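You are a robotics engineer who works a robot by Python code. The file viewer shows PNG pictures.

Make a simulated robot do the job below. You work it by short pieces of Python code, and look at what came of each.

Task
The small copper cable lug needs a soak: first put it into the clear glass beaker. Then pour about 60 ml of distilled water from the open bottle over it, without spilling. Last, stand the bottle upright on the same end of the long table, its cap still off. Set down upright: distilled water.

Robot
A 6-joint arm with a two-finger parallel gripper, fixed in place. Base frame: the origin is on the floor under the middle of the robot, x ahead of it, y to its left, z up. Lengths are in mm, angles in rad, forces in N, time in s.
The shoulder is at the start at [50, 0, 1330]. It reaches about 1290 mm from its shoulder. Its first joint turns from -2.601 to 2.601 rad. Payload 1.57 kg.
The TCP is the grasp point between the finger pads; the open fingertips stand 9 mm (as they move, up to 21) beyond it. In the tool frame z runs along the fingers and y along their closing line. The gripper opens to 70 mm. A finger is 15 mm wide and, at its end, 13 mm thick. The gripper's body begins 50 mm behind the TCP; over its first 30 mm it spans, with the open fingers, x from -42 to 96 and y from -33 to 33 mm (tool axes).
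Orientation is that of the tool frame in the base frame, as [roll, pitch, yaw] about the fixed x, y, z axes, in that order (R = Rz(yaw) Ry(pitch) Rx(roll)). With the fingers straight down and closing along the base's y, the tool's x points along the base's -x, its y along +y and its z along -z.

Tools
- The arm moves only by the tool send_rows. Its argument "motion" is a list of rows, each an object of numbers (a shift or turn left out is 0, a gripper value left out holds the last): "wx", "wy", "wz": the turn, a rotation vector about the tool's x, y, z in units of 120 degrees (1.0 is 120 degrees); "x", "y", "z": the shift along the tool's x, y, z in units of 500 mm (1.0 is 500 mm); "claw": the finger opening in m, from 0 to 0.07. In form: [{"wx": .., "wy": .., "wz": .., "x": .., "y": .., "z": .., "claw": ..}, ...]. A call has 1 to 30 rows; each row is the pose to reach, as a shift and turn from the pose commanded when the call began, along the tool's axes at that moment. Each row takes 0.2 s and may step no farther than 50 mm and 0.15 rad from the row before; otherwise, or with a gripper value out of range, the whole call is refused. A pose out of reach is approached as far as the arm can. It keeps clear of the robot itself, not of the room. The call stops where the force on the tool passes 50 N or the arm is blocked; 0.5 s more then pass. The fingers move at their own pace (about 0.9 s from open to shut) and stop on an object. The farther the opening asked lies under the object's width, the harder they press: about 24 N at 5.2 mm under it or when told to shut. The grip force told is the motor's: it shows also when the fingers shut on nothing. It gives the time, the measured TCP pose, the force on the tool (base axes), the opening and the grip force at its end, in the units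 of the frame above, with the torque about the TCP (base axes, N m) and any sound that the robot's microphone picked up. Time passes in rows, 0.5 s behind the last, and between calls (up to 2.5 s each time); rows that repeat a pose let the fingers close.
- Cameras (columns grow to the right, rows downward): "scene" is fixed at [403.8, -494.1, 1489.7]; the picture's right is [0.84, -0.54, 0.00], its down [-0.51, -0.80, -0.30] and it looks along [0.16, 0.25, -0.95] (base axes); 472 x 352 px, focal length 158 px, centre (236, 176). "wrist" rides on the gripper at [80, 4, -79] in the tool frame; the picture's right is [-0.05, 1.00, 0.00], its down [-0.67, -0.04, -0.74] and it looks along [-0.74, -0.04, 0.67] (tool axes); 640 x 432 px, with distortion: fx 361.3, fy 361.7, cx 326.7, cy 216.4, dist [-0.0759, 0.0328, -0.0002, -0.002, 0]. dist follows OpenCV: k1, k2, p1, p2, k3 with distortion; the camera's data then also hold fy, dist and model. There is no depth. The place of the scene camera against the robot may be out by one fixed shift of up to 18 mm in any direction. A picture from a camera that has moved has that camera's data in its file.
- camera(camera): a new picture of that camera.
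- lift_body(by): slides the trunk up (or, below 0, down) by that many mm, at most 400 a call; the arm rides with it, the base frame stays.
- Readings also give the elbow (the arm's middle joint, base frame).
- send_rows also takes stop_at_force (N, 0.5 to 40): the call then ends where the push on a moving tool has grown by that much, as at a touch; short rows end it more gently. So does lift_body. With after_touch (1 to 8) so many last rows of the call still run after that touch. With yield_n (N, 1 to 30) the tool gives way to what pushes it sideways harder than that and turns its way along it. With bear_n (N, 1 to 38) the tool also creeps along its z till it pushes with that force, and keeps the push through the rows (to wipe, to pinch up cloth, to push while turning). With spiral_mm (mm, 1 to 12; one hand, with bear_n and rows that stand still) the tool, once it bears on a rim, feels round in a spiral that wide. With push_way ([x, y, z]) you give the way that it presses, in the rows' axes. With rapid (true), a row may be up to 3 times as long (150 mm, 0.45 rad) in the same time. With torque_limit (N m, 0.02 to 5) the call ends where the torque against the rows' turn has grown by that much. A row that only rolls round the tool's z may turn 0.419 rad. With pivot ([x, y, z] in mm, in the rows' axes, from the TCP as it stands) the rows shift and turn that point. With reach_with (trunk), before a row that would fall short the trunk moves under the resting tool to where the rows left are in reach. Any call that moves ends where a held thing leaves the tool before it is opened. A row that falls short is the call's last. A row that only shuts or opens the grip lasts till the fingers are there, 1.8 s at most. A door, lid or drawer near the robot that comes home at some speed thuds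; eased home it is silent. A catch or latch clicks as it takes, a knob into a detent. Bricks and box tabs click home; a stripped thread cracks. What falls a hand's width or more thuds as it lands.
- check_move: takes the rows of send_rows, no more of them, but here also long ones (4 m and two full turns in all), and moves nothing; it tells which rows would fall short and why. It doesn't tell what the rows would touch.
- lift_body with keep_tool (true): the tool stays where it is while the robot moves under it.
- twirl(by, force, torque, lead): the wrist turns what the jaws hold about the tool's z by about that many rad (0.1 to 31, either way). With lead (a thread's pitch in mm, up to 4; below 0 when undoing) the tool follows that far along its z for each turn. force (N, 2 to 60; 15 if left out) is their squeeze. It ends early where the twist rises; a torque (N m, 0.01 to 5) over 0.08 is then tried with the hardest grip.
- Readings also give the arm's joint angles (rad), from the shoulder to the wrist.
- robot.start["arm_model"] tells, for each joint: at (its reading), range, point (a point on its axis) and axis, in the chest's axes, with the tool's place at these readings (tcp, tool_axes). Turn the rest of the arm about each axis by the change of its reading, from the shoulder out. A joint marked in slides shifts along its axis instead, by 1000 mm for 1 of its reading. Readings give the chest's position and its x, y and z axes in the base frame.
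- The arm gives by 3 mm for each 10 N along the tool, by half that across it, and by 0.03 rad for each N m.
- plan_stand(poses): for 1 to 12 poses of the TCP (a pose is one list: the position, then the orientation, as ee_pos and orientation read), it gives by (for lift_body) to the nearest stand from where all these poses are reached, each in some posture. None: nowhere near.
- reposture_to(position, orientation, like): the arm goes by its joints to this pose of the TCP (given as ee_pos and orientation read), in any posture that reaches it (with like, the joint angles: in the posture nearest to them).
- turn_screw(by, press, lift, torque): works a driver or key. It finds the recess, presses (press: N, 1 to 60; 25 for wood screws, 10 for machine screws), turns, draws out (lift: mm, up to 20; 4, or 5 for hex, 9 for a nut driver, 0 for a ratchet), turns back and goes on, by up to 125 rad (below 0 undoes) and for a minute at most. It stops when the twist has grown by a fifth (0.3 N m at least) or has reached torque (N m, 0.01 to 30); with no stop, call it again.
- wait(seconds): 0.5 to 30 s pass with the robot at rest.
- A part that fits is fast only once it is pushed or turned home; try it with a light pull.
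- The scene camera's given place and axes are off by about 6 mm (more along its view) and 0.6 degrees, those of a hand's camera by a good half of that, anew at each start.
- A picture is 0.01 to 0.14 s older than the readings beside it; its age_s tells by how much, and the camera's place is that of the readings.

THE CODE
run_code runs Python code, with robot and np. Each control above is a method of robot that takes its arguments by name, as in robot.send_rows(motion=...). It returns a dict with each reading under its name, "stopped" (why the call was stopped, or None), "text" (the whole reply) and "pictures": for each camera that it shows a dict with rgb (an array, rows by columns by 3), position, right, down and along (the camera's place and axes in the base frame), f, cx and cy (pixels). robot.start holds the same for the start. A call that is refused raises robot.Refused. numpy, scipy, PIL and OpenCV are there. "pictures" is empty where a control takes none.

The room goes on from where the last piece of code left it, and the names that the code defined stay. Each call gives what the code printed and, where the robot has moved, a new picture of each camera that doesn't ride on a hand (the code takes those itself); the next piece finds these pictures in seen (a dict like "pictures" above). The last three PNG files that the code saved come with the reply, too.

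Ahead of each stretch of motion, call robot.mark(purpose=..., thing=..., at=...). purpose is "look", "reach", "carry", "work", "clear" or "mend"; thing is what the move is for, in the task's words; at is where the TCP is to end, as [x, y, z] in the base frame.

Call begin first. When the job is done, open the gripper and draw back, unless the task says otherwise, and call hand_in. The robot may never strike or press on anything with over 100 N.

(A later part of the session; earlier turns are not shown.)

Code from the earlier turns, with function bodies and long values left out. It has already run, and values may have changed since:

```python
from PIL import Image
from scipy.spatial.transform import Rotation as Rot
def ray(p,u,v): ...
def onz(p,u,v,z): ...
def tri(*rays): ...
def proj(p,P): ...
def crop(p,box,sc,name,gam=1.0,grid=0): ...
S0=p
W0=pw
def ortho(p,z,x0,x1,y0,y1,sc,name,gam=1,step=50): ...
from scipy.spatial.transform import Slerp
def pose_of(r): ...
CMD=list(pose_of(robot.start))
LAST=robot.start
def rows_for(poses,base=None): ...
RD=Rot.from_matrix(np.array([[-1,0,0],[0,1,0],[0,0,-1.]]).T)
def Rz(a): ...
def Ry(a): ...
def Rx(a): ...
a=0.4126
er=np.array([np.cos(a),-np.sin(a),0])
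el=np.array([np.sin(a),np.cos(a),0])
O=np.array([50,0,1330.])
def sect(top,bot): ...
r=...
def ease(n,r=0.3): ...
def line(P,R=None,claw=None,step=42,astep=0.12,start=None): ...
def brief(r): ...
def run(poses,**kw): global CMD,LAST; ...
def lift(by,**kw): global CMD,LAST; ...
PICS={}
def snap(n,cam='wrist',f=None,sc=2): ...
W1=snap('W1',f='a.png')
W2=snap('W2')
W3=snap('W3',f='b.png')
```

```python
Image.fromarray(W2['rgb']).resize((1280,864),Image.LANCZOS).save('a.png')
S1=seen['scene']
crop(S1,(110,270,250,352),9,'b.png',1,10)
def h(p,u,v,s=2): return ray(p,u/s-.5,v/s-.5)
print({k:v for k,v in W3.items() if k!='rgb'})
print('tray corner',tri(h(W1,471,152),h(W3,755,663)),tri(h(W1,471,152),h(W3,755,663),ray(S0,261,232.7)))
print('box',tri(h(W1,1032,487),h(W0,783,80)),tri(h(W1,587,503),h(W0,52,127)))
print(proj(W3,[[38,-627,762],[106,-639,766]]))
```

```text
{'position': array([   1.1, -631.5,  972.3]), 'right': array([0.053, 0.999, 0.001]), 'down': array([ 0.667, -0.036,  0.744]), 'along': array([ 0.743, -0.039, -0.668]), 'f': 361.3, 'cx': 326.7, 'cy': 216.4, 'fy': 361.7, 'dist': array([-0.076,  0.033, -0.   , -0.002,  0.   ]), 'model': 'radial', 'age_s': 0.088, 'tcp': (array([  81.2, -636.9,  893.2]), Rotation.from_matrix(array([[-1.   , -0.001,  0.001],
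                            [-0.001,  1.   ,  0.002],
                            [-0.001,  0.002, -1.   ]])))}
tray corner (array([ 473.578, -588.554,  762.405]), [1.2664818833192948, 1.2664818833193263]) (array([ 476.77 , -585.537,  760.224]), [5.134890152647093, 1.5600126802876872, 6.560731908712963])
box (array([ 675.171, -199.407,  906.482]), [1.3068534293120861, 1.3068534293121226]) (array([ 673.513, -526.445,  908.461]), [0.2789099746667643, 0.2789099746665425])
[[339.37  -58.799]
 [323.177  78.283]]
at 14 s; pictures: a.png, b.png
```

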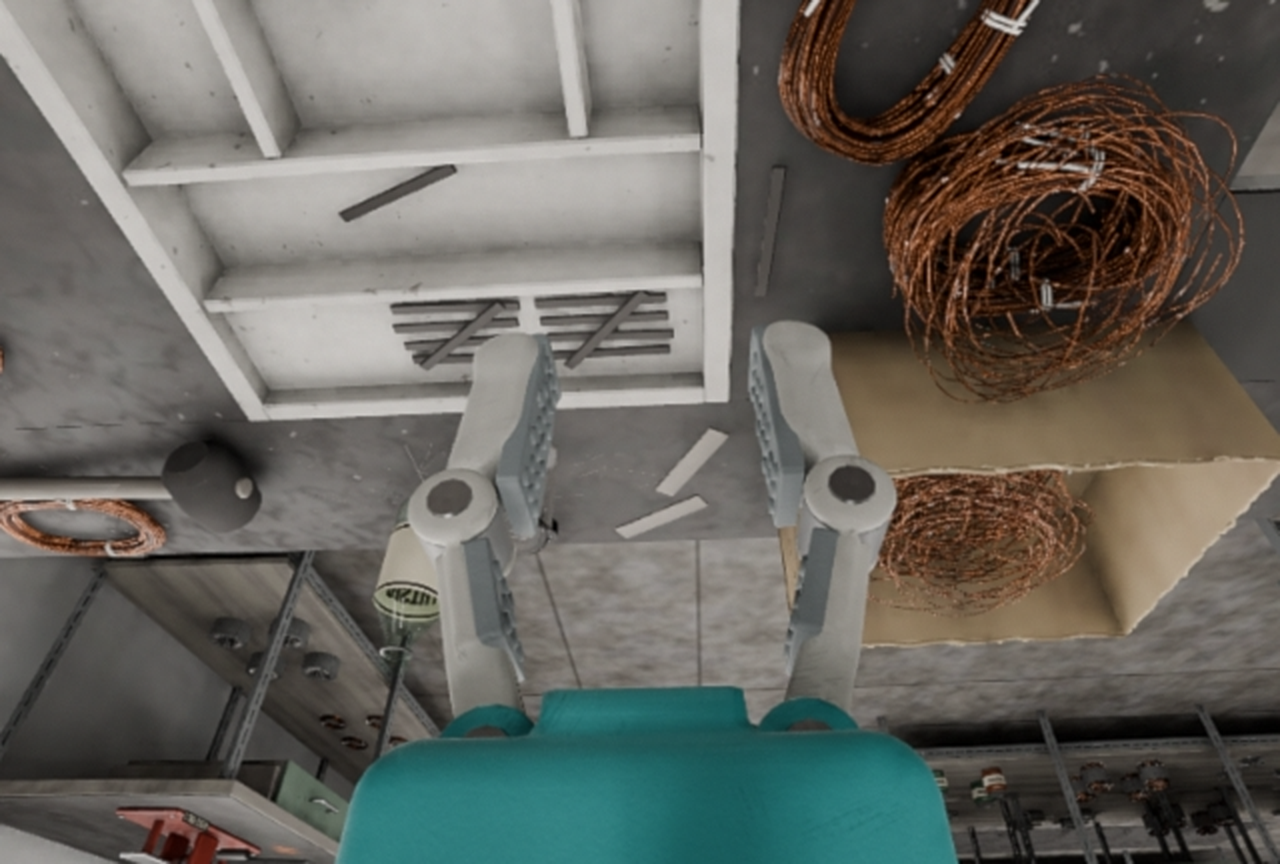

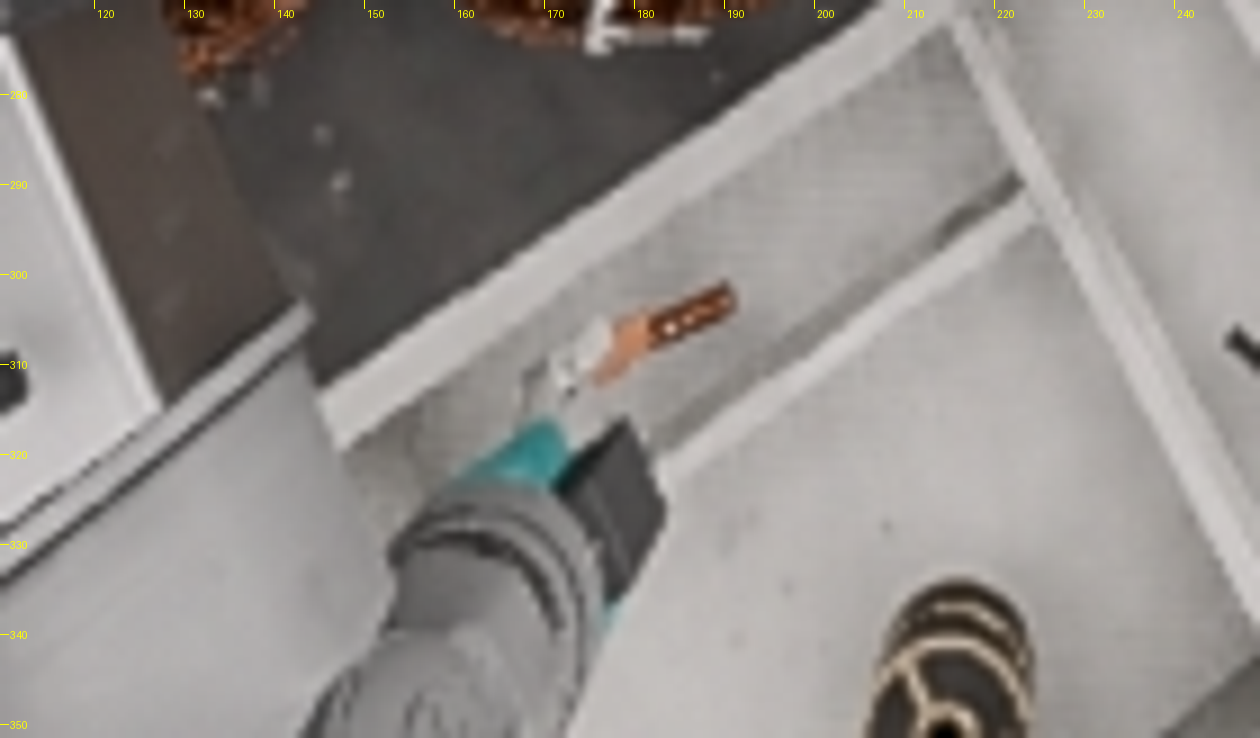

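```python
def T(n,*r):
    x,e=tri(*r);print(n,x,np.round(e,1));return x
T('tray corner',h(W1,471,152),h(W3,755,663),h(W2,729,401))
T('strip1 c',h(W1,487,211),h(W2,728,435)); T('strip1 d',h(W1,419,309),h(W2,656,490))
T('strip2',h(W1,389,374),h(W2,615,530))
T('div floor corner',h(W2,299,127),h(W3,137,352))
T('div top corner',h(W2,281,156),h(W3,91,418))
T('floor corner2',h(W2,697,107),h(W3,722,327))
T('top corner2',h(W2,700,149),h(W3,726,415))
T('top corner3',h(W2,702,287),h(W3,722,557))
T('rod end',h(W2,343,218),h(W3,218,450),ray(S0,267.7,326.3))
T('rod end',h(W2,343,218),h(W3,218,450))
T('far tray corner',h(W2,250,420),h(W3,125,671))
T('bottle mouth',h(W1,46,501),h(W2,397,652))
T('bottle mouth',h(W1,46,501),h(W2,397,652),ray(S0,372.3,301.5))
T('mallet top',h(W2,186,459),h(W3,40,722))
T('mallet dot',h(W2,244,488),h(W3,123,748))
crop(W1,(0,90,180,270),7,'a.png',1,10)
crop(W2,(170,240,290,345),9,'b.png',1,10)
```

```text
tray corner [ 473.15  -588.705  761.877] [1.6 1.3 1.2]
strip1 c [ 519.824 -589.018  760.481] [0.5 0.5]
strip1 d [ 603.242 -662.907  760.803] [1.4 1.4]
strip2 [ 674.38  -712.133  760.069] [0.6 0.6]
div floor corner [ 224.892 -907.306  702.252] [0.5 0.5]
div top corner [ 222.479 -902.757  751.314] [0.3 0.3]
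floor corner2 [ 228.725 -611.651  699.854] [1.2 1.2]
top corner2 [ 234.794 -612.554  752.751] [0.5 0.5]
top corner3 [ 349.541 -612.209  753.873] [0.3 0.3]
rod end [ 300.36  -897.782  703.337] [3.6 3.5 7. ]
rod end [ 301.008 -901.981  703.449] [0.3 0.3]
far tray corner [  473.531 -1041.712   761.068] [0. 0.]
bottle mouth [ 630.503 -910.439  924.227] [1.3 1.3]
bottle mouth [ 630.338 -906.899  923.487] [3.9 2.9 6.2]
mallet top [  492.925 -1104.331   790.555] [0.1 0.1]
mallet dot [  532.572 -1063.378   796.161] [0.2 0.2]
at 14 s; pictures: a.png, b.png
```

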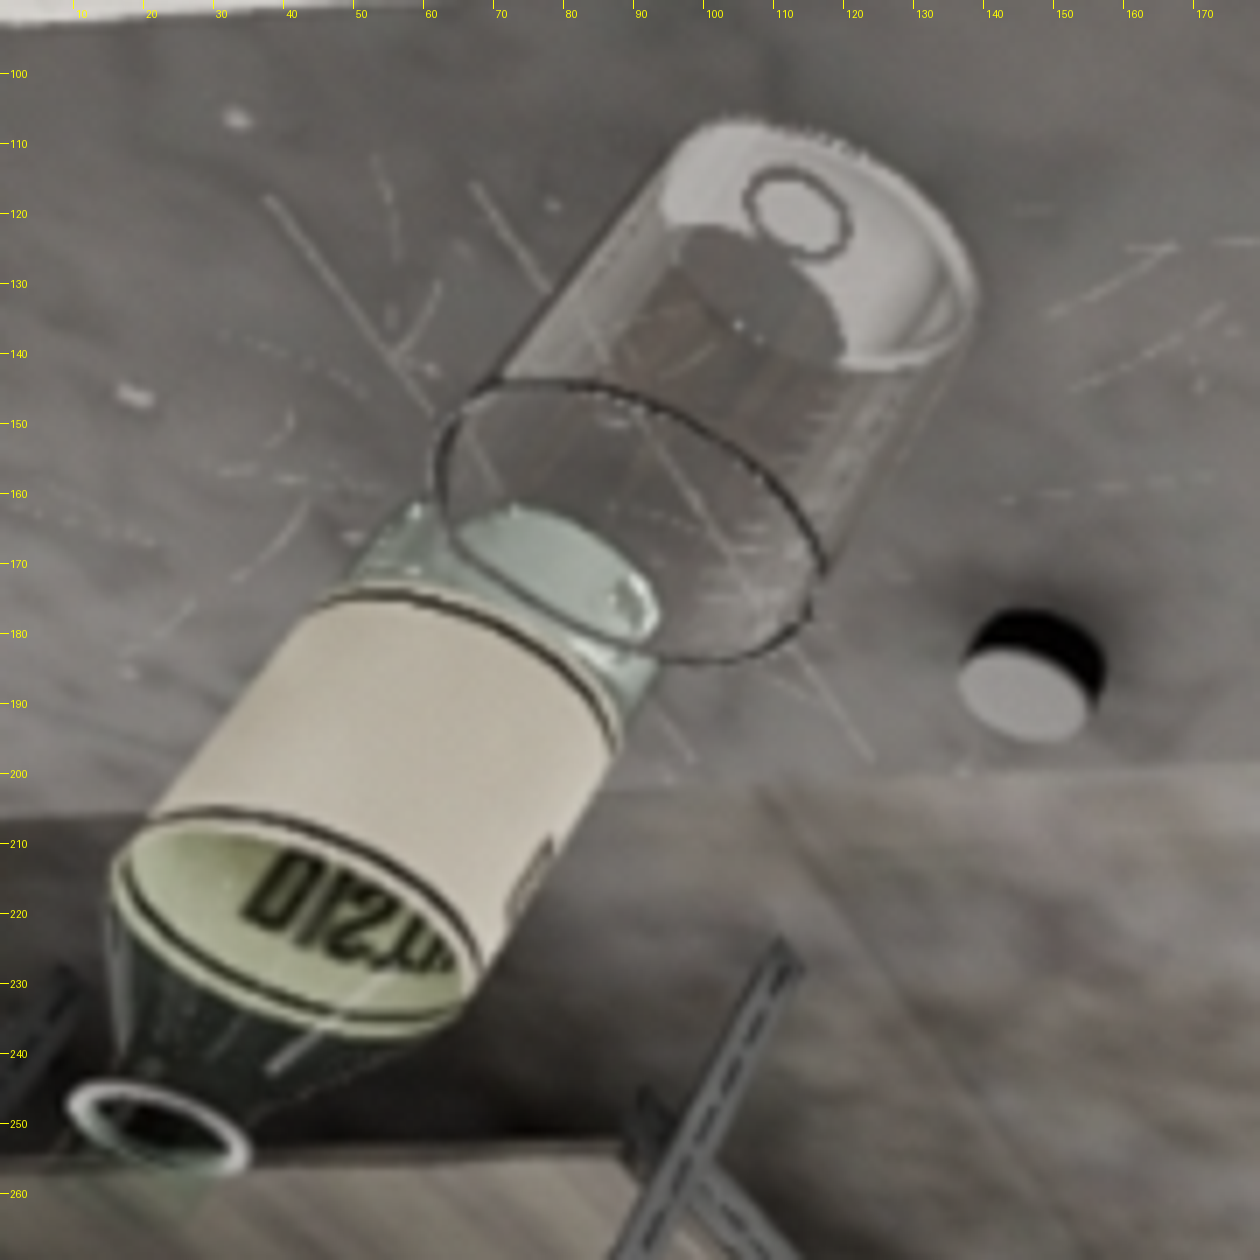

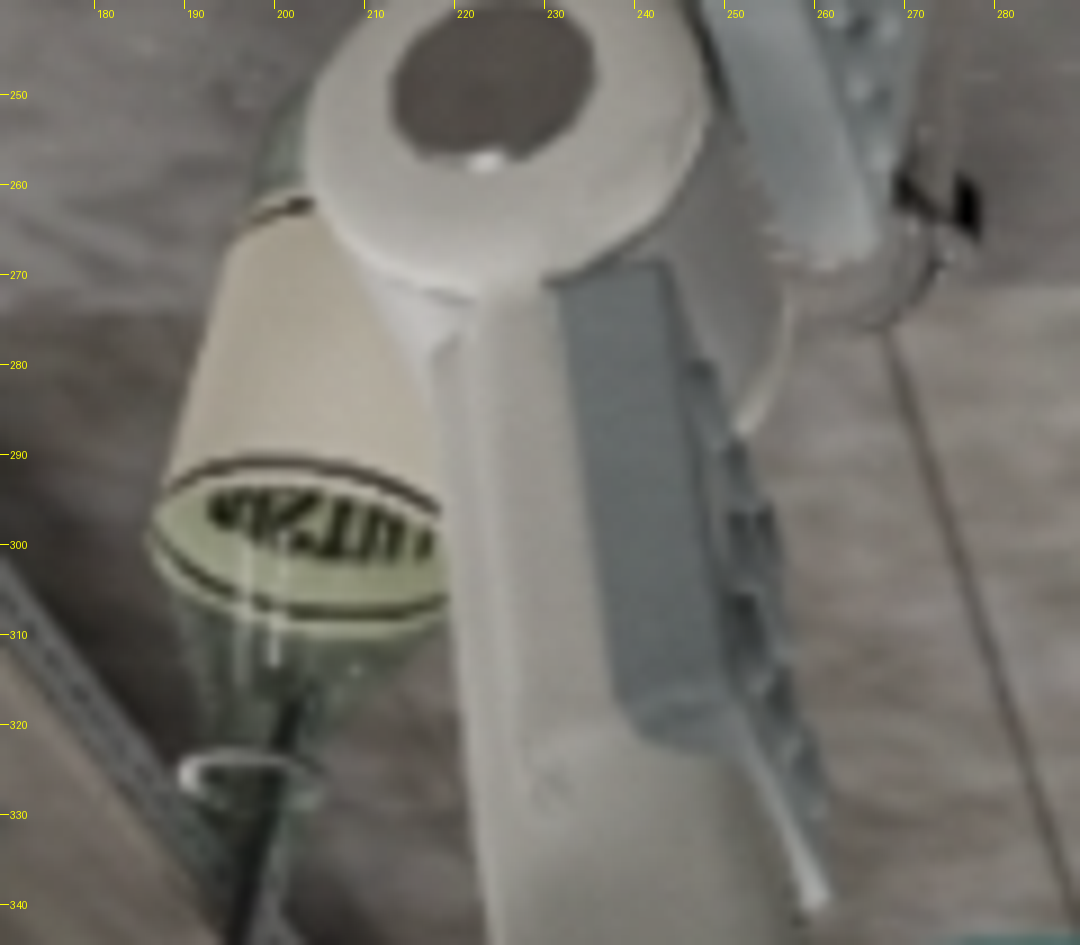

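```python
from scipy.optimize import least_squares
corr=[((473.2,-588.7,761.9),(261,232.7)),((473.5,-1041.7,761.1),(332.4,344.2)),((301,-902,703.4),(267.7,326.3)),((630.5,-910.4,924.2),(372.3,301.5)),
((675.2,-199.4,906.5),(252,128)),((673.5,-526.4,908.5),(300.8,190.8)),((519.8,-589,760.5),(269.5,226.5)),((603.2,-662.9,760.8),(294.5,232.5))]
def adj(p,x):
    q=dict(p);R=Rot.from_rotvec(x[3:]);q['position']=p['position']+x[:3]
    for k in('right','down','along'):q[k]=R.apply(np.array(p[k]))
    return q
f=lambda x:np.r_[(proj(adj(S0,x),[c[0] for c in corr])-[c[1] for c in corr]).ravel()/0.5,x[:3]/12,x[3:]/0.01]
SX=least_squares(f,np.zeros(6)).x;print(SX,f(SX)[:16]*.5)
SC=adj(S0,SX)
print('lug',onz(SC,173.7,309.8,702),onz(SC,191,302.2,707))
print('divider',onz(W3,533/2,333/2,752),onz(W3,458/2,0,752),onz(W3,560/2,333/2,700),onz(W3,500/2,0,700))
print('rim',onz(W3,745/2,0,762),onz(W3,735/2,300/2,762),onz(W3,729/2,0,700))
def circ(P):
    P=np.array(P)[:,:2];A=np.c_[2*P,np.ones(len(P))];s=np.linalg.lstsq(A,(P**2).sum(1),rcond=None)[0]
    r=np.sqrt(s[2]+s[0]**2+s[1]**2);return s[:2],r,np.std(np.linalg.norm(P-s[:2],axis=1))
def cp(pts,box,sc): return [(box[0]+u/sc-.5,box[1]+v/sc-.5) for u,v in pts]
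rim1=cp([(437,470),(460,412),(520,384),(620,392),(720,438),(790,505),(823,570),(805,620),(710,661),(600,640),(500,583),(450,525)],(0,90),7)
for z in (840,845,850,855,860):print(z,circ([onz(W1,u,v,z) for u,v in rim1]), onz(SC,312.3,274.3,z))
base1=cp([(665,180),(700,130),(750,120),(830,138),(900,180),(960,245),(978,300)],(0,90),7)
print('base',circ([onz(W1,u,v,760) for u,v in base1]))
lab=cp([(112,880),(130,930),(200,983),(300,1028),(380,1038),(450,1025),(480,985),(420,895),(320,843),(220,827),(150,837)],(0,90),7)
for z in (865,870,875,880):print(z,circ([onz(W1,u,v,z) for u,v in lab]))
mo=cp([(68,1103),(110,1081),(180,1095),(235,1128),(250,1158),(200,1180),(130,1160),(85,1128)],(0,90),7)
print('mouth',circ([onz(W1,u,v,924) for u,v in mo]))
```

```text
[-3.926 -7.467  7.155  0.    -0.     0.003] [-0.165  0.696 -0.327  0.198  0.618 -0.132 -0.226 -0.001  0.328 -0.448
 -0.288 -0.361 -0.049  0.947  0.269 -0.814]
lug [   0.341 -646.753  702.   ] [  75.589 -660.734  707.   ]
divider [ 184.621 -688.905  752.   ] [  63.535 -688.935  752.   ] [ 228.692 -689.224  700.   ] [  79.204 -688.055  700.   ]
rim [  64.894 -610.247  762.   ] [ 164.775 -610.38   762.   ] [  83.459 -609.486  700.   ]
840 (array([ 552.131, -803.254]), np.float64(36.30120332676133), np.float64(0.6837160065415787)) [ 543.051 -794.924  840.   ]
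845 (array([ 548.173, -798.69 ]), np.float64(35.825932269830695), np.float64(0.6747645008261987)) [ 541.961 -792.691  845.   ]
850 (array([ 544.214, -794.127]), np.float64(35.35066121292746), np.float64(0.665812995110823)) [ 540.871 -790.458  850.   ]
855 (array([ 540.256, -789.563]), np.float64(34.87539015601103), np.float64(0.6568614893954479)) [ 539.781 -788.225  855.   ]
860 (array([ 536.298, -785.   ]), np.float64(34.400119099102845), np.float64(0.6479099836800535)) [ 538.691 -785.991  860.   ]
base (array([ 542.84 , -791.804]), np.float64(32.802405323608404), np.float64(0.6698735181321136))
865 (array([ 642.094, -921.604]), np.float64(37.167954084737815), np.float64(1.1000358314562229))
870 (array([ 636.598, -915.063]), np.float64(36.64724864785809), np.float64(1.0846248503486577))
875 (array([ 631.102, -908.522]), np.float64(36.12654321097577), np.float64(1.0692138692411206))
880 (array([ 625.607, -901.981]), np.float64(35.60583777410056), np.float64(1.053802888133601))
mouth (array([ 635.335, -914.739]), np.float64(16.72960198229123), np.float64(0.5981697991845548))
at 14 s; pictures: none, as the robot has not moved
```

```python
def az(p,u,v):
    o,d=ray(p,u,v);return np.arctan2(d[1],d[0])
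def sil(p,L,Rr,c):
    a=[az(p,*q) for q in L];b=[az(p,*q) for q in Rr];D=np.linalg.norm(np.array(c)-p['position'][:2])
    return np.degrees(a),np.degrees(b),'dia',2*D*np.sin(abs(np.mean(a)-np.mean(b))/2),'mid',np.degrees((np.mean(a)+np.mean(b))/2),np.degrees(np.arctan2(*(np.array(c)-p['position'][:2])[::-1]))
print(sil(W1,cp([(305,617),(232,710),(152,815)],(0,90),7),cp([(622,745),(560,850),(490,975)],(0,90),7),(632,-911)))
print(sil(W1,cp([(650,190),(570,288),(500,372)],(0,90),7),cp([(970,330),(900,450),(835,560)],(0,90),7),(542,-791)))
ortho(SC,704,-30,110,-700,-600,8,'a.png',1,10)
```

```text
(array([-53.361, -53.375, -53.357]), array([-46.738, -46.699, -46.598]), 'dia', np.float64(69.4183233919718), 'mid', np.float64(-50.021324203381994), np.float64(-50.05022842483281))
(array([-53.137, -53.202, -53.281]), array([-44.768, -44.762, -44.783]), 'dia', np.float64(65.53095709565461), 'mid', np.float64(-48.98869774295311), np.float64(-49.01369824251809))
at 14 s; pictures: a.png
```

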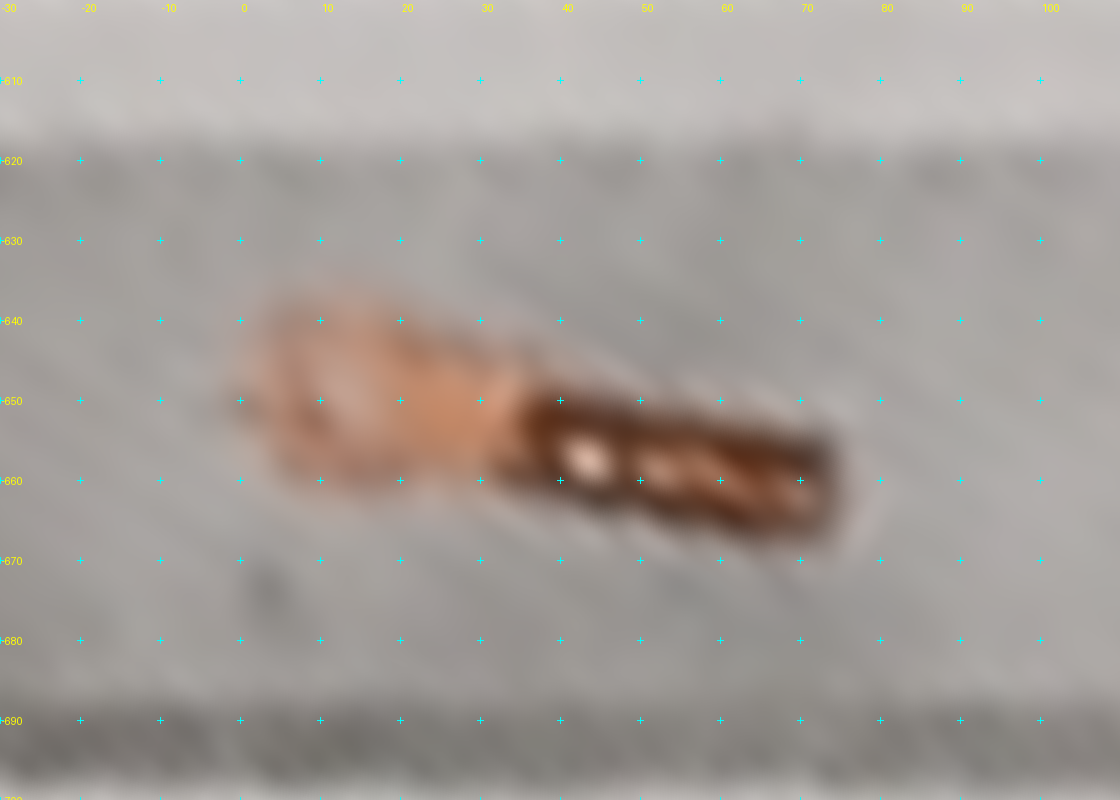

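```python
crop(W2,(380,0,640,220),5,'a.png',0.8,10)
crop(W3,(420,170,640,400),5,'b.png',0.8,10)
crop(S1,(0,90,240,352),5,'c.png',0.8,10)
T('ring tie',h(W2,946,63),h(W3,1136,326))
T('coil tie',h(W2,1015,265),h(W3,1177,558))
T('coil tie2',h(W2,1046,297),h(W3,1240,625))
```

```text
ring tie [ 175.742 -463.76   771.413] [0.9 0.9]
coil tie [ 315.906 -385.086  785.716] [0.2 0.2]
coil tie2 [ 315.334 -375.05   823.573] [1.1 1.1]
at 14 s; pictures: a.png, b.png, c.png
```

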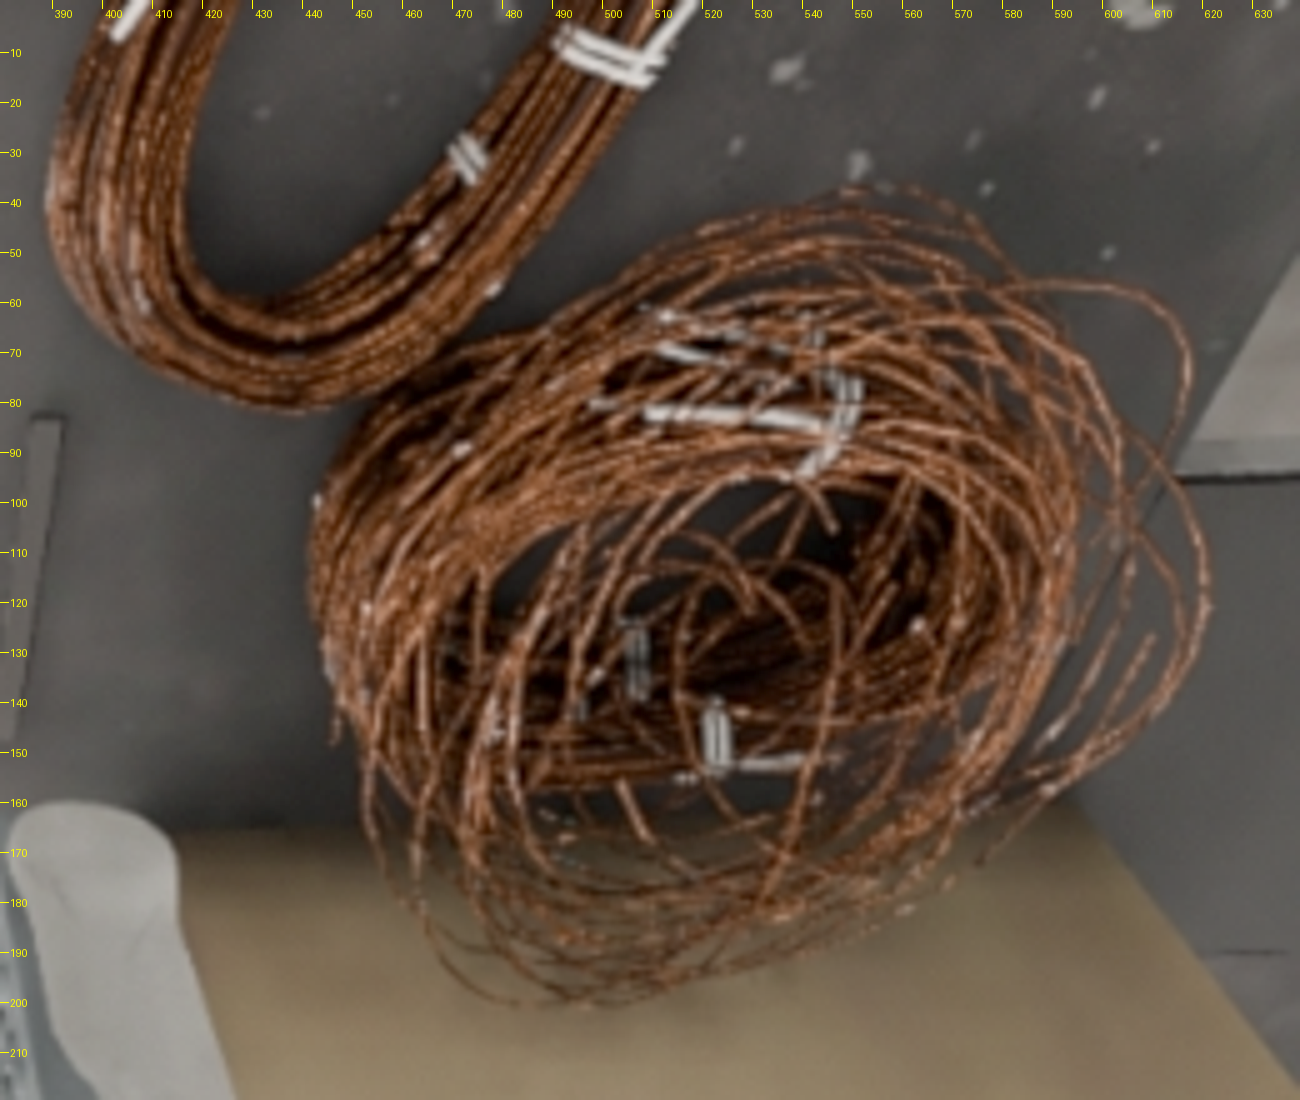

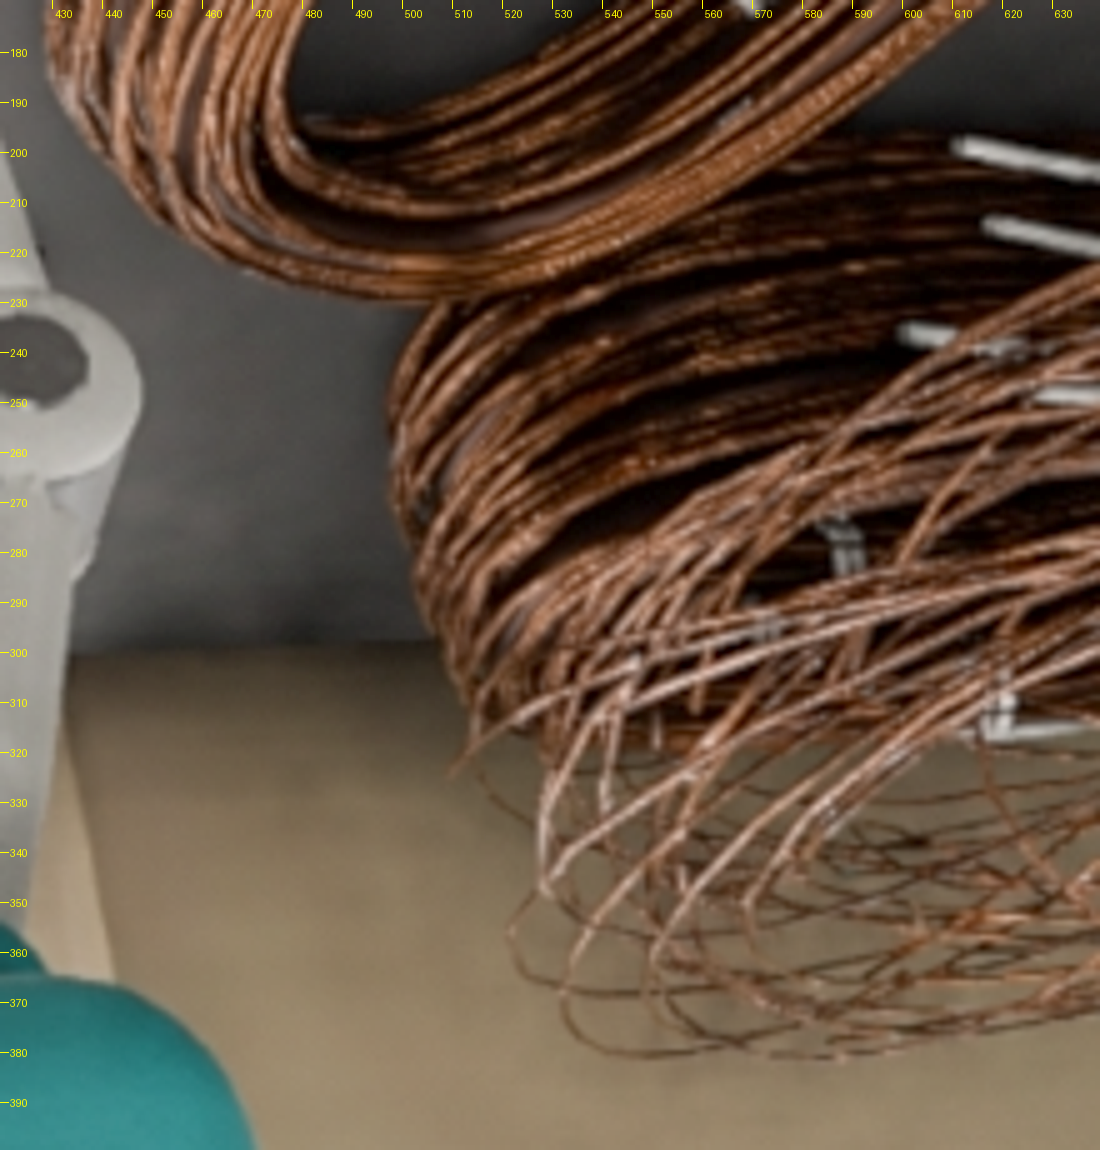

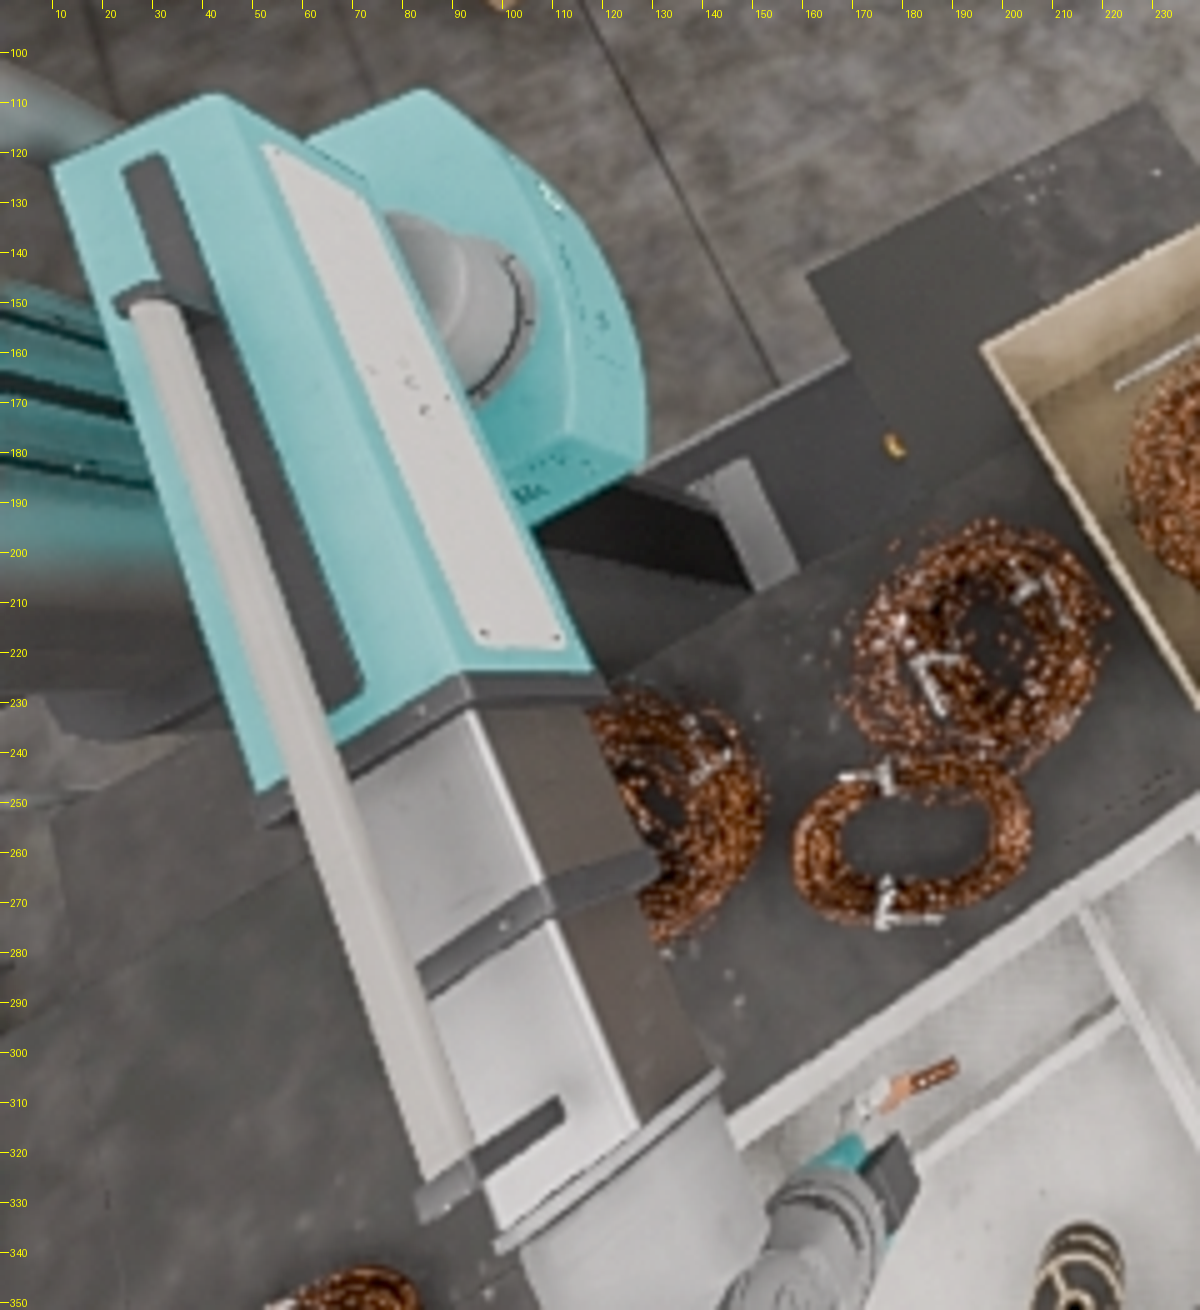

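```python
a=1.522; er=np.array([np.cos(a),-np.sin(a),0]); el=np.array([np.sin(a),np.cos(a),0]); O=np.array([50,0,1079.4])
def sect3(far,near,bot):
    s=[]
    for q in cp([far,near,bot],(0,90),5):
        o,d=ray(SC,*q);s.append(d[2]/(d@el))
    l0=(o-O)@el;z0=o[2]-O[2]
    w=(s[1]-s[0])*l0/(s[1]+s[0])
    return 'w',w,'top',z0+s[1]*(w-l0),'bot',z0+s[2]*(w-l0),'rad',(o+d*(w-l0)/(d@el)-O)@er
print(sect3((255,792),(457,672),(593,668)))
print(sect3((260,827),(470,700),(610,692)))
print(sect3((500,1232),(638,1125),(715,1068)))
ortho(SC,830,-220,400,-560,-200,2.5,'a.png',0.7,20)
T('loose',ray(W2,480,200),ray(W3,545,381))
T('loose2',ray(W2,500,200.5),ray(W3,585,381))
T('tieL top',ray(W2,509,82),ray(W3,627,248))
T('tieL 2',ray(W2,498,80),ray(W3,599,235))
```

```text
('w', np.float64(46.5820487584115), 'top', np.float64(27.02580179446096), 'bot', np.float64(-65.24064039303596), 'rad', np.float64(314.56639973043673))
('w', np.float64(47.896790981242), 'top', np.float64(28.124668505191664), 'bot', np.float64(-67.80382517533809), 'rad', np.float64(331.86736825272595))
('w', np.float64(30.68929742846395), 'top', np.float64(8.045714754064534), 'bot', np.float64(-48.32728645614003), 'rad', np.float64(535.1016469367539))
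loose [ 376.069 -433.402  863.788] [1.5 1.5]
loose2 [ 372.712 -401.727  867.006] [3.1 3.1]
tieL top [ 217.013 -423.674  820.852] [1.3 1.3]
tieL 2 [ 225.425 -428.995  800.952] [0.3 0.3]
at 14 s; pictures: a.png
```

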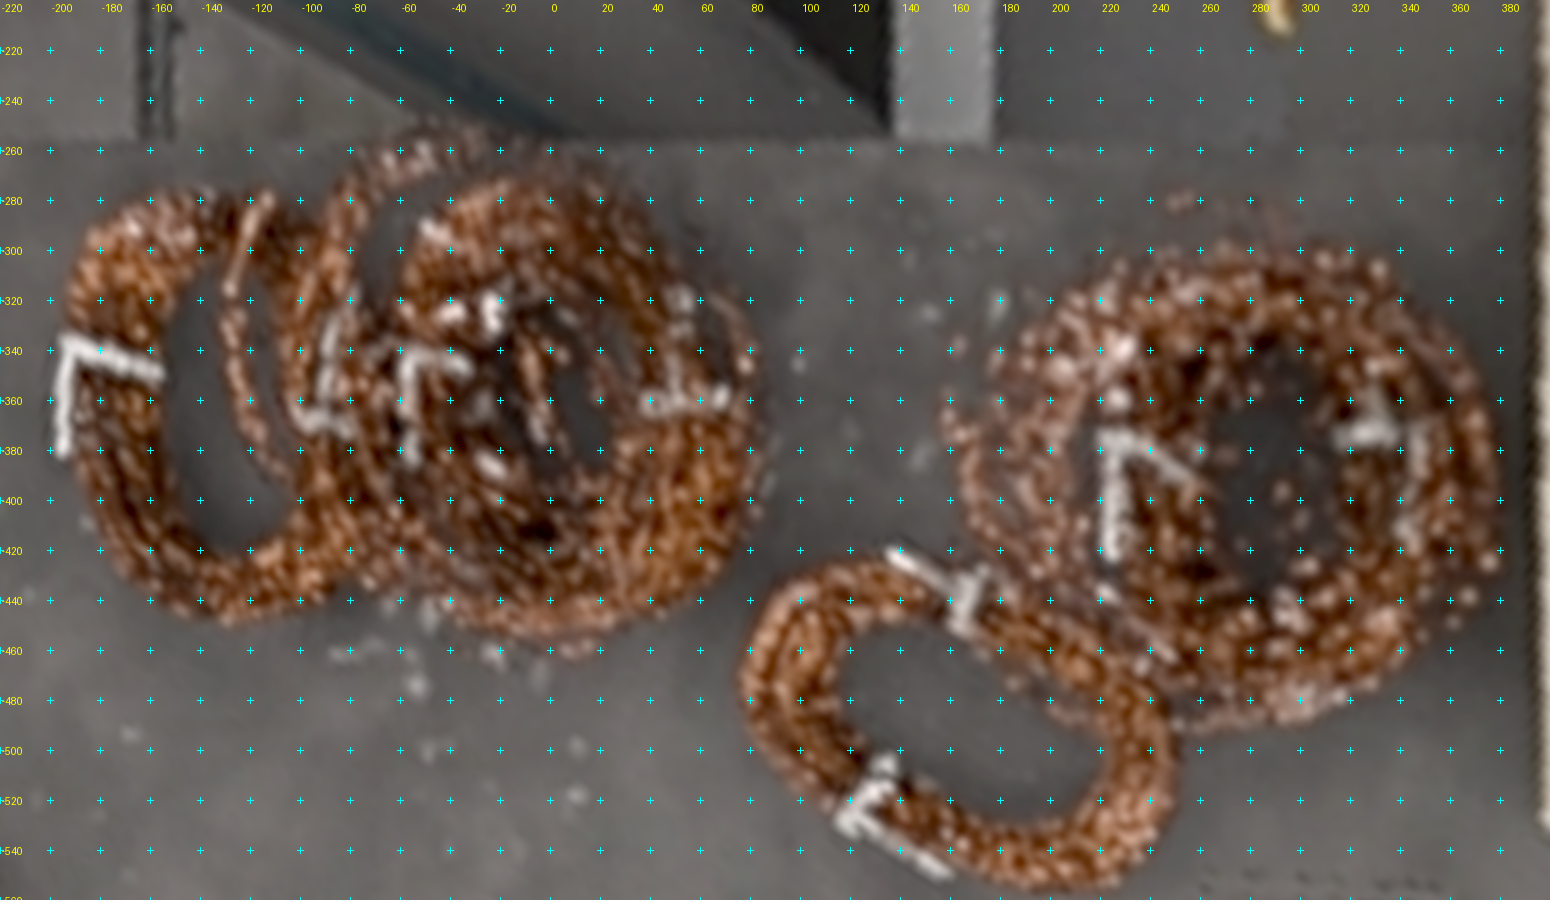

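```python
LT=186.1
def wc(pose): return np.array(pose[0])-pose[1].apply([0,0,LT])
def wline(xy,R,claw=None,step=42,astep=0.12,start=None,nmin=1):
    # TCP ends at xy; the wrist centre keeps its height
    st=start or CMD; w0=wc(st); R0=st[1]
    off=R.apply([0,0,LT]); w1=np.array([xy[0]-off[0],xy[1]-off[1],w0[2]])
    sl=Slerp([0,1],Rot.concatenate([R0,R])); n=nmin
    while True:
        ps=[]
        for t in ease(n):
            Rt=sl(min(t,1.)); ps.append((w0+(w1-w0)*t+Rt.apply([0,0,LT]),Rt,claw))
        q=[st]+ps
        if all(np.linalg.norm(b[0]-a[0])<=step and (a[1].inv()*b[1]).magnitude()<=astep for a,b in zip(q,q[1:])): return ps
        n+=1
def chk(ps):
    t=robot.check_move(motion=rows_for(ps))['text'];print(len(ps),t);return t.startswith('every row')
RL=Rz(-10.5)*Rx(-6)*Ry(30)*RD
ps=wline([68.5,-658],RL,claw=27)
robot.mark(purpose='reach',thing='small copper cable lug',at=[68,-658,722])
if chk(ps):
    run(ps); W4=snap('W4',f='a.png')
    lift(-115); W5=snap('W5',f='b.png')
```

```text
6 every row is in reach
{'stopped': None, 't': 15.8, 'ee_pos': [69.8, -658.1, 919.4], 'orientation': [-3.018, -0.527, 2.895], 'wrist_force': [-0.4, -0.3, 0.2], 'moment': [0.02, 0.04, 0.0], 'finger_gap': 27.0, 'grip_force': 0.1, 'joint angles': [1.396, 0.0, 0.096, 0.093, -0.532, -1.662, -1.208], 'chest position': [-0.1, -0.5, 1079.1]}
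  >> joints allow a turn about the tool's z of: [4.189, -1.745]
{'stopped': None, 't': 17.4, 'ee_pos': [69.8, -660.3, 801.8], 'orientation': [-3.019, -0.525, 2.895], 'wrist_force': [-1.2, 0.2, -1.5], 'moment': [0.02, 0.01, 0.0], 'finger_gap': 27.0, 'grip_force': 0.1, 'joint angles': [1.398, 0.0, 0.096, 0.093, -0.531, -1.662, -1.21], 'chest position': [0.7, 0.4, 963.8]}
at 17 s; pictures: scene, a.png, b.png
```

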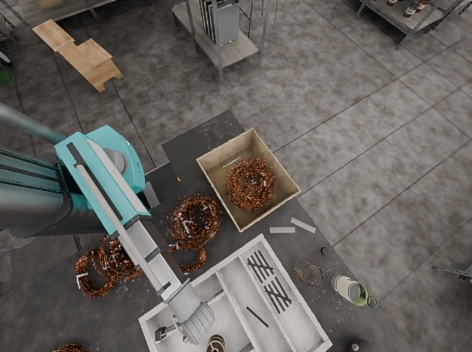

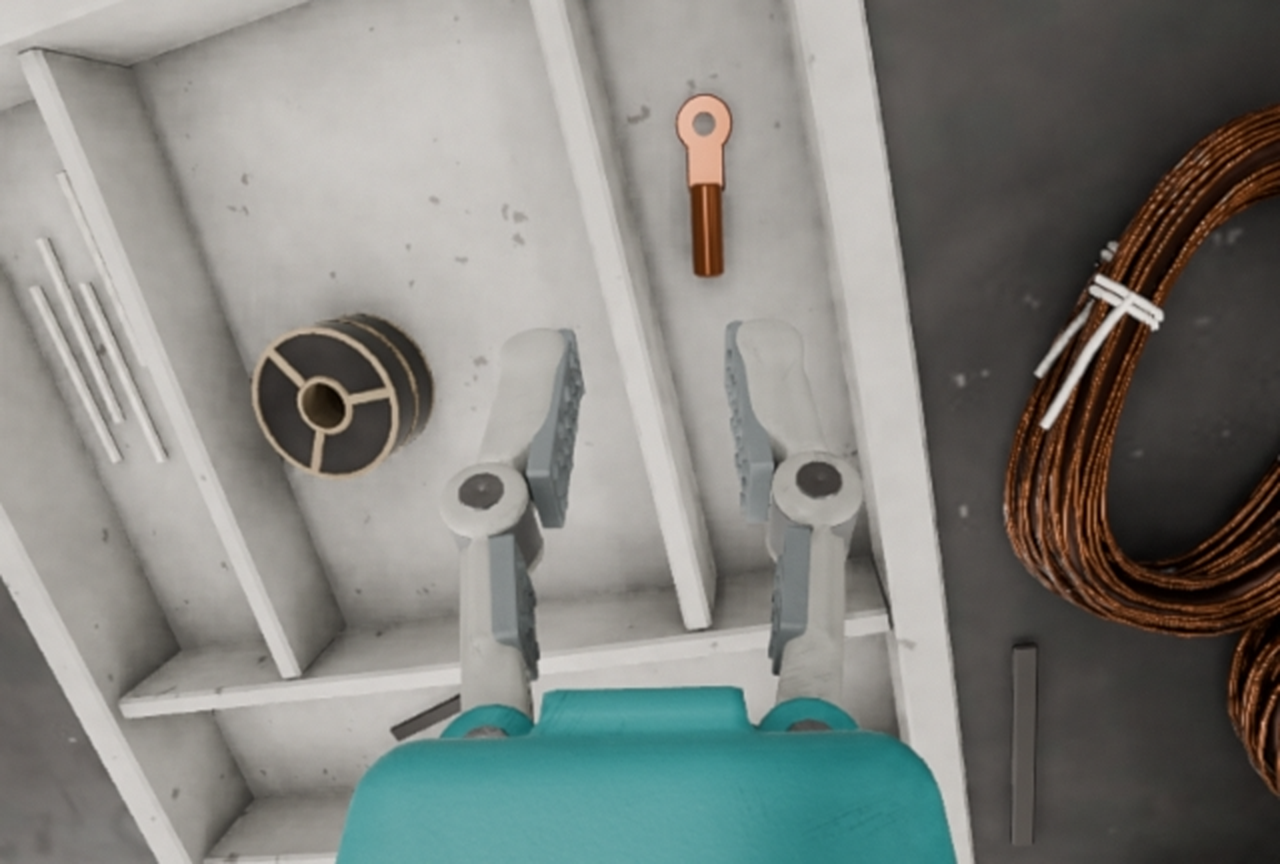

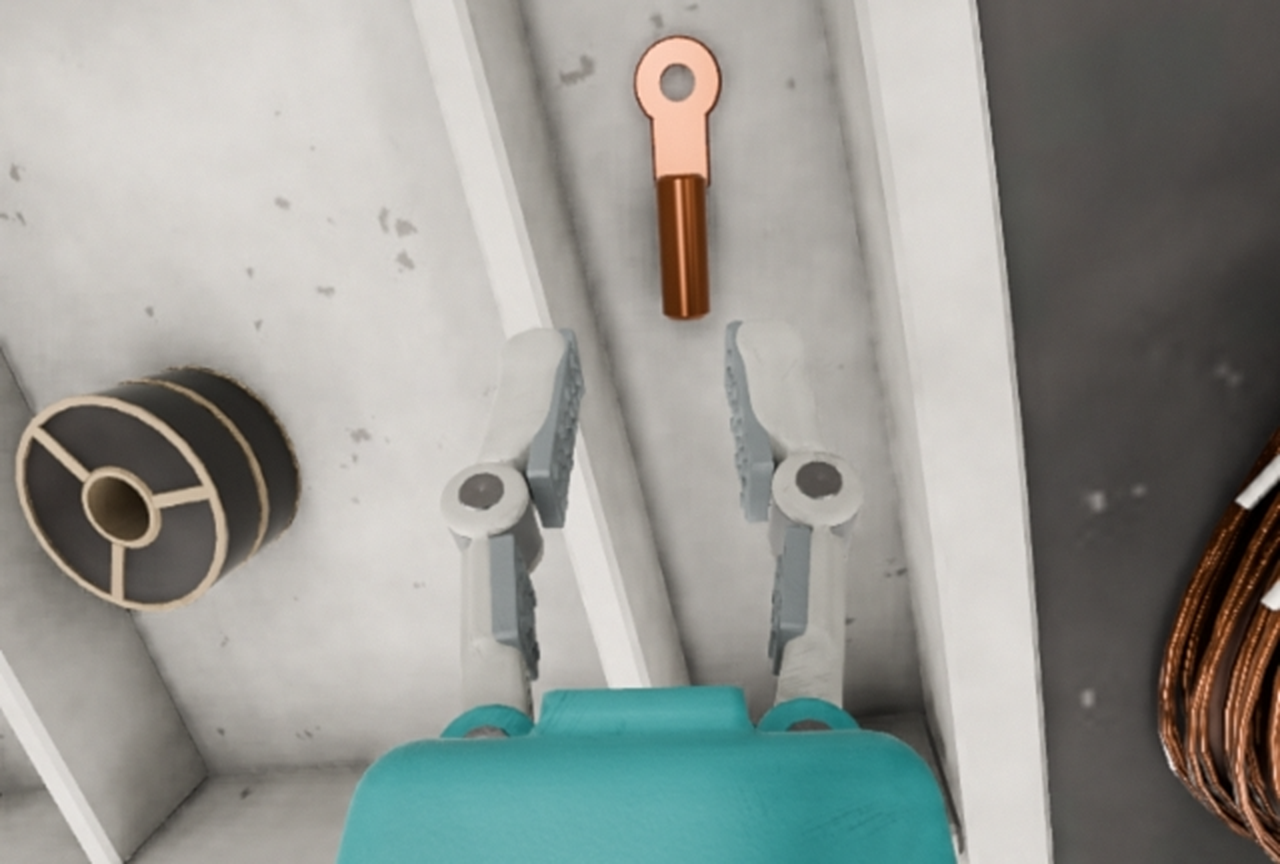

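```python
W5b=snap('W5b'); print(W5['position'],W5b['position'],W5['along'],W5b['along'],W4['position'])
T('hole',h(W4,704,123),h(W5,677,81));T('spot',h(W4,519,240),h(W5,405,260));T('spot2',h(W4,461,259),h(W5,325,291));T('spot3',h(W4,777,125),h(W5,791,84))
T('spot w3',h(W3,262,61),h(W4,519,240),h(W5,405,260))
T('spot w3b',h(W3,229,320),h(W4,383,622))
T('floorcorner',h(W3,137,352),h(W4,345,628),h(W5,208,777))
T('topcorner',h(W3,91,418),h(W4,301,676))
def oz(p,u,v,z): return onz(p,u/2-.5,v/2-.5,z)
for p,pts in ((W4,[(704,93),(704,123),(692,186),(721,186),(695,272),(723,272)]),(W5,[(678,36),(677,81),(658,178),(706,178),(663,314),(709,314)])):
    print([oz(p,u,v,z) for (u,v),z in zip(pts,(702,702,706,706,706,706))])
print('divider',oz(W5,505,170,752),oz(W5,640,650,752),oz(W5,575,250,700))
# fingertips in tool frame
def tool_ray(p,u,v):
    o,d=h(p,u,v);P,R=p['tcp'];return R.inv().apply(o-P),R.inv().apply(d)
for (u,v),y in (((574,330),-13.5),((585,385),-13.5),((728,323),13.5),((724,380),13.5)):
    o,d=tool_ray(W5,u,v);print(o+d*(y-o[1])/d[1],[o+d*(x-o[0])/d[0] for x in (7.5,-7.5)])
```

```text
[  43.5 -637.6  909.7] [  43.5 -637.6  909.7] [ 0.276 -0.194 -0.942] [ 0.276 -0.194 -0.942] [  43.9 -636.8 1026.4]
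hole [   8.007 -651.956  694.237] [0.4 0.4]
spot [  36.822 -744.829  696.175] [0. 0.]
spot2 [  39.235 -775.131  695.367] [0.6 0.6]
spot3 [  14.522 -621.003  679.016] [0.2 0.2]
spot w3 [  41.493 -690.631  841.478] [10.7  6.5 16.8]
spot w3b [ 229.479 -883.453  677.565] [12. 12.]
floorcorner [ 217.452 -900.737  705.809] [3.7 1.7 2.9]
topcorner [ 204.078 -881.447  769.393] [0.6 0.6]
[array([  -2.785, -648.732,  702.   ]), array([   8.696, -651.251,  702.   ]), array([  32.476, -661.386,  706.   ]), array([  35.261, -649.433,  706.   ]), array([  67.905, -667.9  ,  706.   ]), array([  70.516, -655.968,  706.   ])]
[array([  -1.221, -649.078,  702.   ]), array([   9.435, -651.786,  702.   ]), array([  32.576, -661.932,  706.   ]), array([  35.54 , -649.299,  706.   ]), array([  68.769, -668.941,  706.   ]), array([  71.469, -656.158,  706.   ])]
divider [  25.673 -688.249  752.   ] [ 146.503 -687.253  752.   ] [  46.032 -690.796  700.   ]
[ -4.85  -13.5    24.192] [array([  7.5  , -10.698,   9.319]), array([ -7.5  , -14.101,  27.383])]
[-20.568 -13.5    25.724] [array([ 7.5  , -8.119, -3.268]), array([ -7.5  , -10.995,  12.226])]
[ 9.099 13.5    7.598] [array([ 7.5  , 13.668,  9.528]), array([-7.5  , 15.242, 27.635])]
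[-7.774 13.5   12.468] [array([ 7.5  , 12.202, -3.302]), array([-7.5  , 13.477, 12.185])]
at 17 s; pictures: none, as the robot has not moved
```

```python
W0['tcp']=pose_of(robot.start)
for (u,v),x in (((440,378),7.5),((465,437),-7.5),((864,361),7.5),((849,424),-7.5)):
    o,d=tool_ray(W0,u,v);print(o+d*(x-o[0])/d[0])
for p,q in ((W0,((314,564),(994,541))),(W3,((449,497),(851,483))),(W5,((481,490),(818,479)))):
    print([ (lambda o,d:o+d*(8.5-o[0])/d[0])(*tool_ray(p,*a)) for a in q])
for p in (W0,W1,W2,W3,W4,W5):
    P,R=p['tcp'];print(R.inv().apply(p['position']-P),R.inv().apply(p['along']))
ims=[ortho(p,700,0,240,-920,-600,2.5,'t.tif',2.0,20) for p in (W3,W4,W5)]
Image.fromarray(np.hstack([np.array(i) for i in ims])).save('a.png')
```

```text
[  7.5   -30.822  -2.077]
[ -7.5   -31.137  -0.38 ]
[ 7.5   31.237 -2.006]
[-7.5   31.483 -0.579]
[array([  8.5  , -39.371, -34.31 ]), array([  8.5  ,  39.932, -33.944])]
[array([  8.5  , -24.357, -24.312]), array([  8.5  ,  26.122, -24.153])]
[array([  8.5  , -20.169, -22.864]), array([  8.5  ,  22.819, -22.832])]
[ 79.118   4.773 -79.072] [-0.743 -0.041  0.668]
[ 79.762   4.03  -78.726] [-0.743 -0.043  0.668]
[ 80.721   3.671 -77.075] [-0.743 -0.041  0.668]
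[ 80.018   5.574 -79.171] [-0.743 -0.041  0.668]
[ 80.017   4.703 -78.413] [-0.744 -0.039  0.667]
[ 80.945   5.962 -79.131] [-0.744 -0.039  0.667]
at 17 s; pictures: a.png
```

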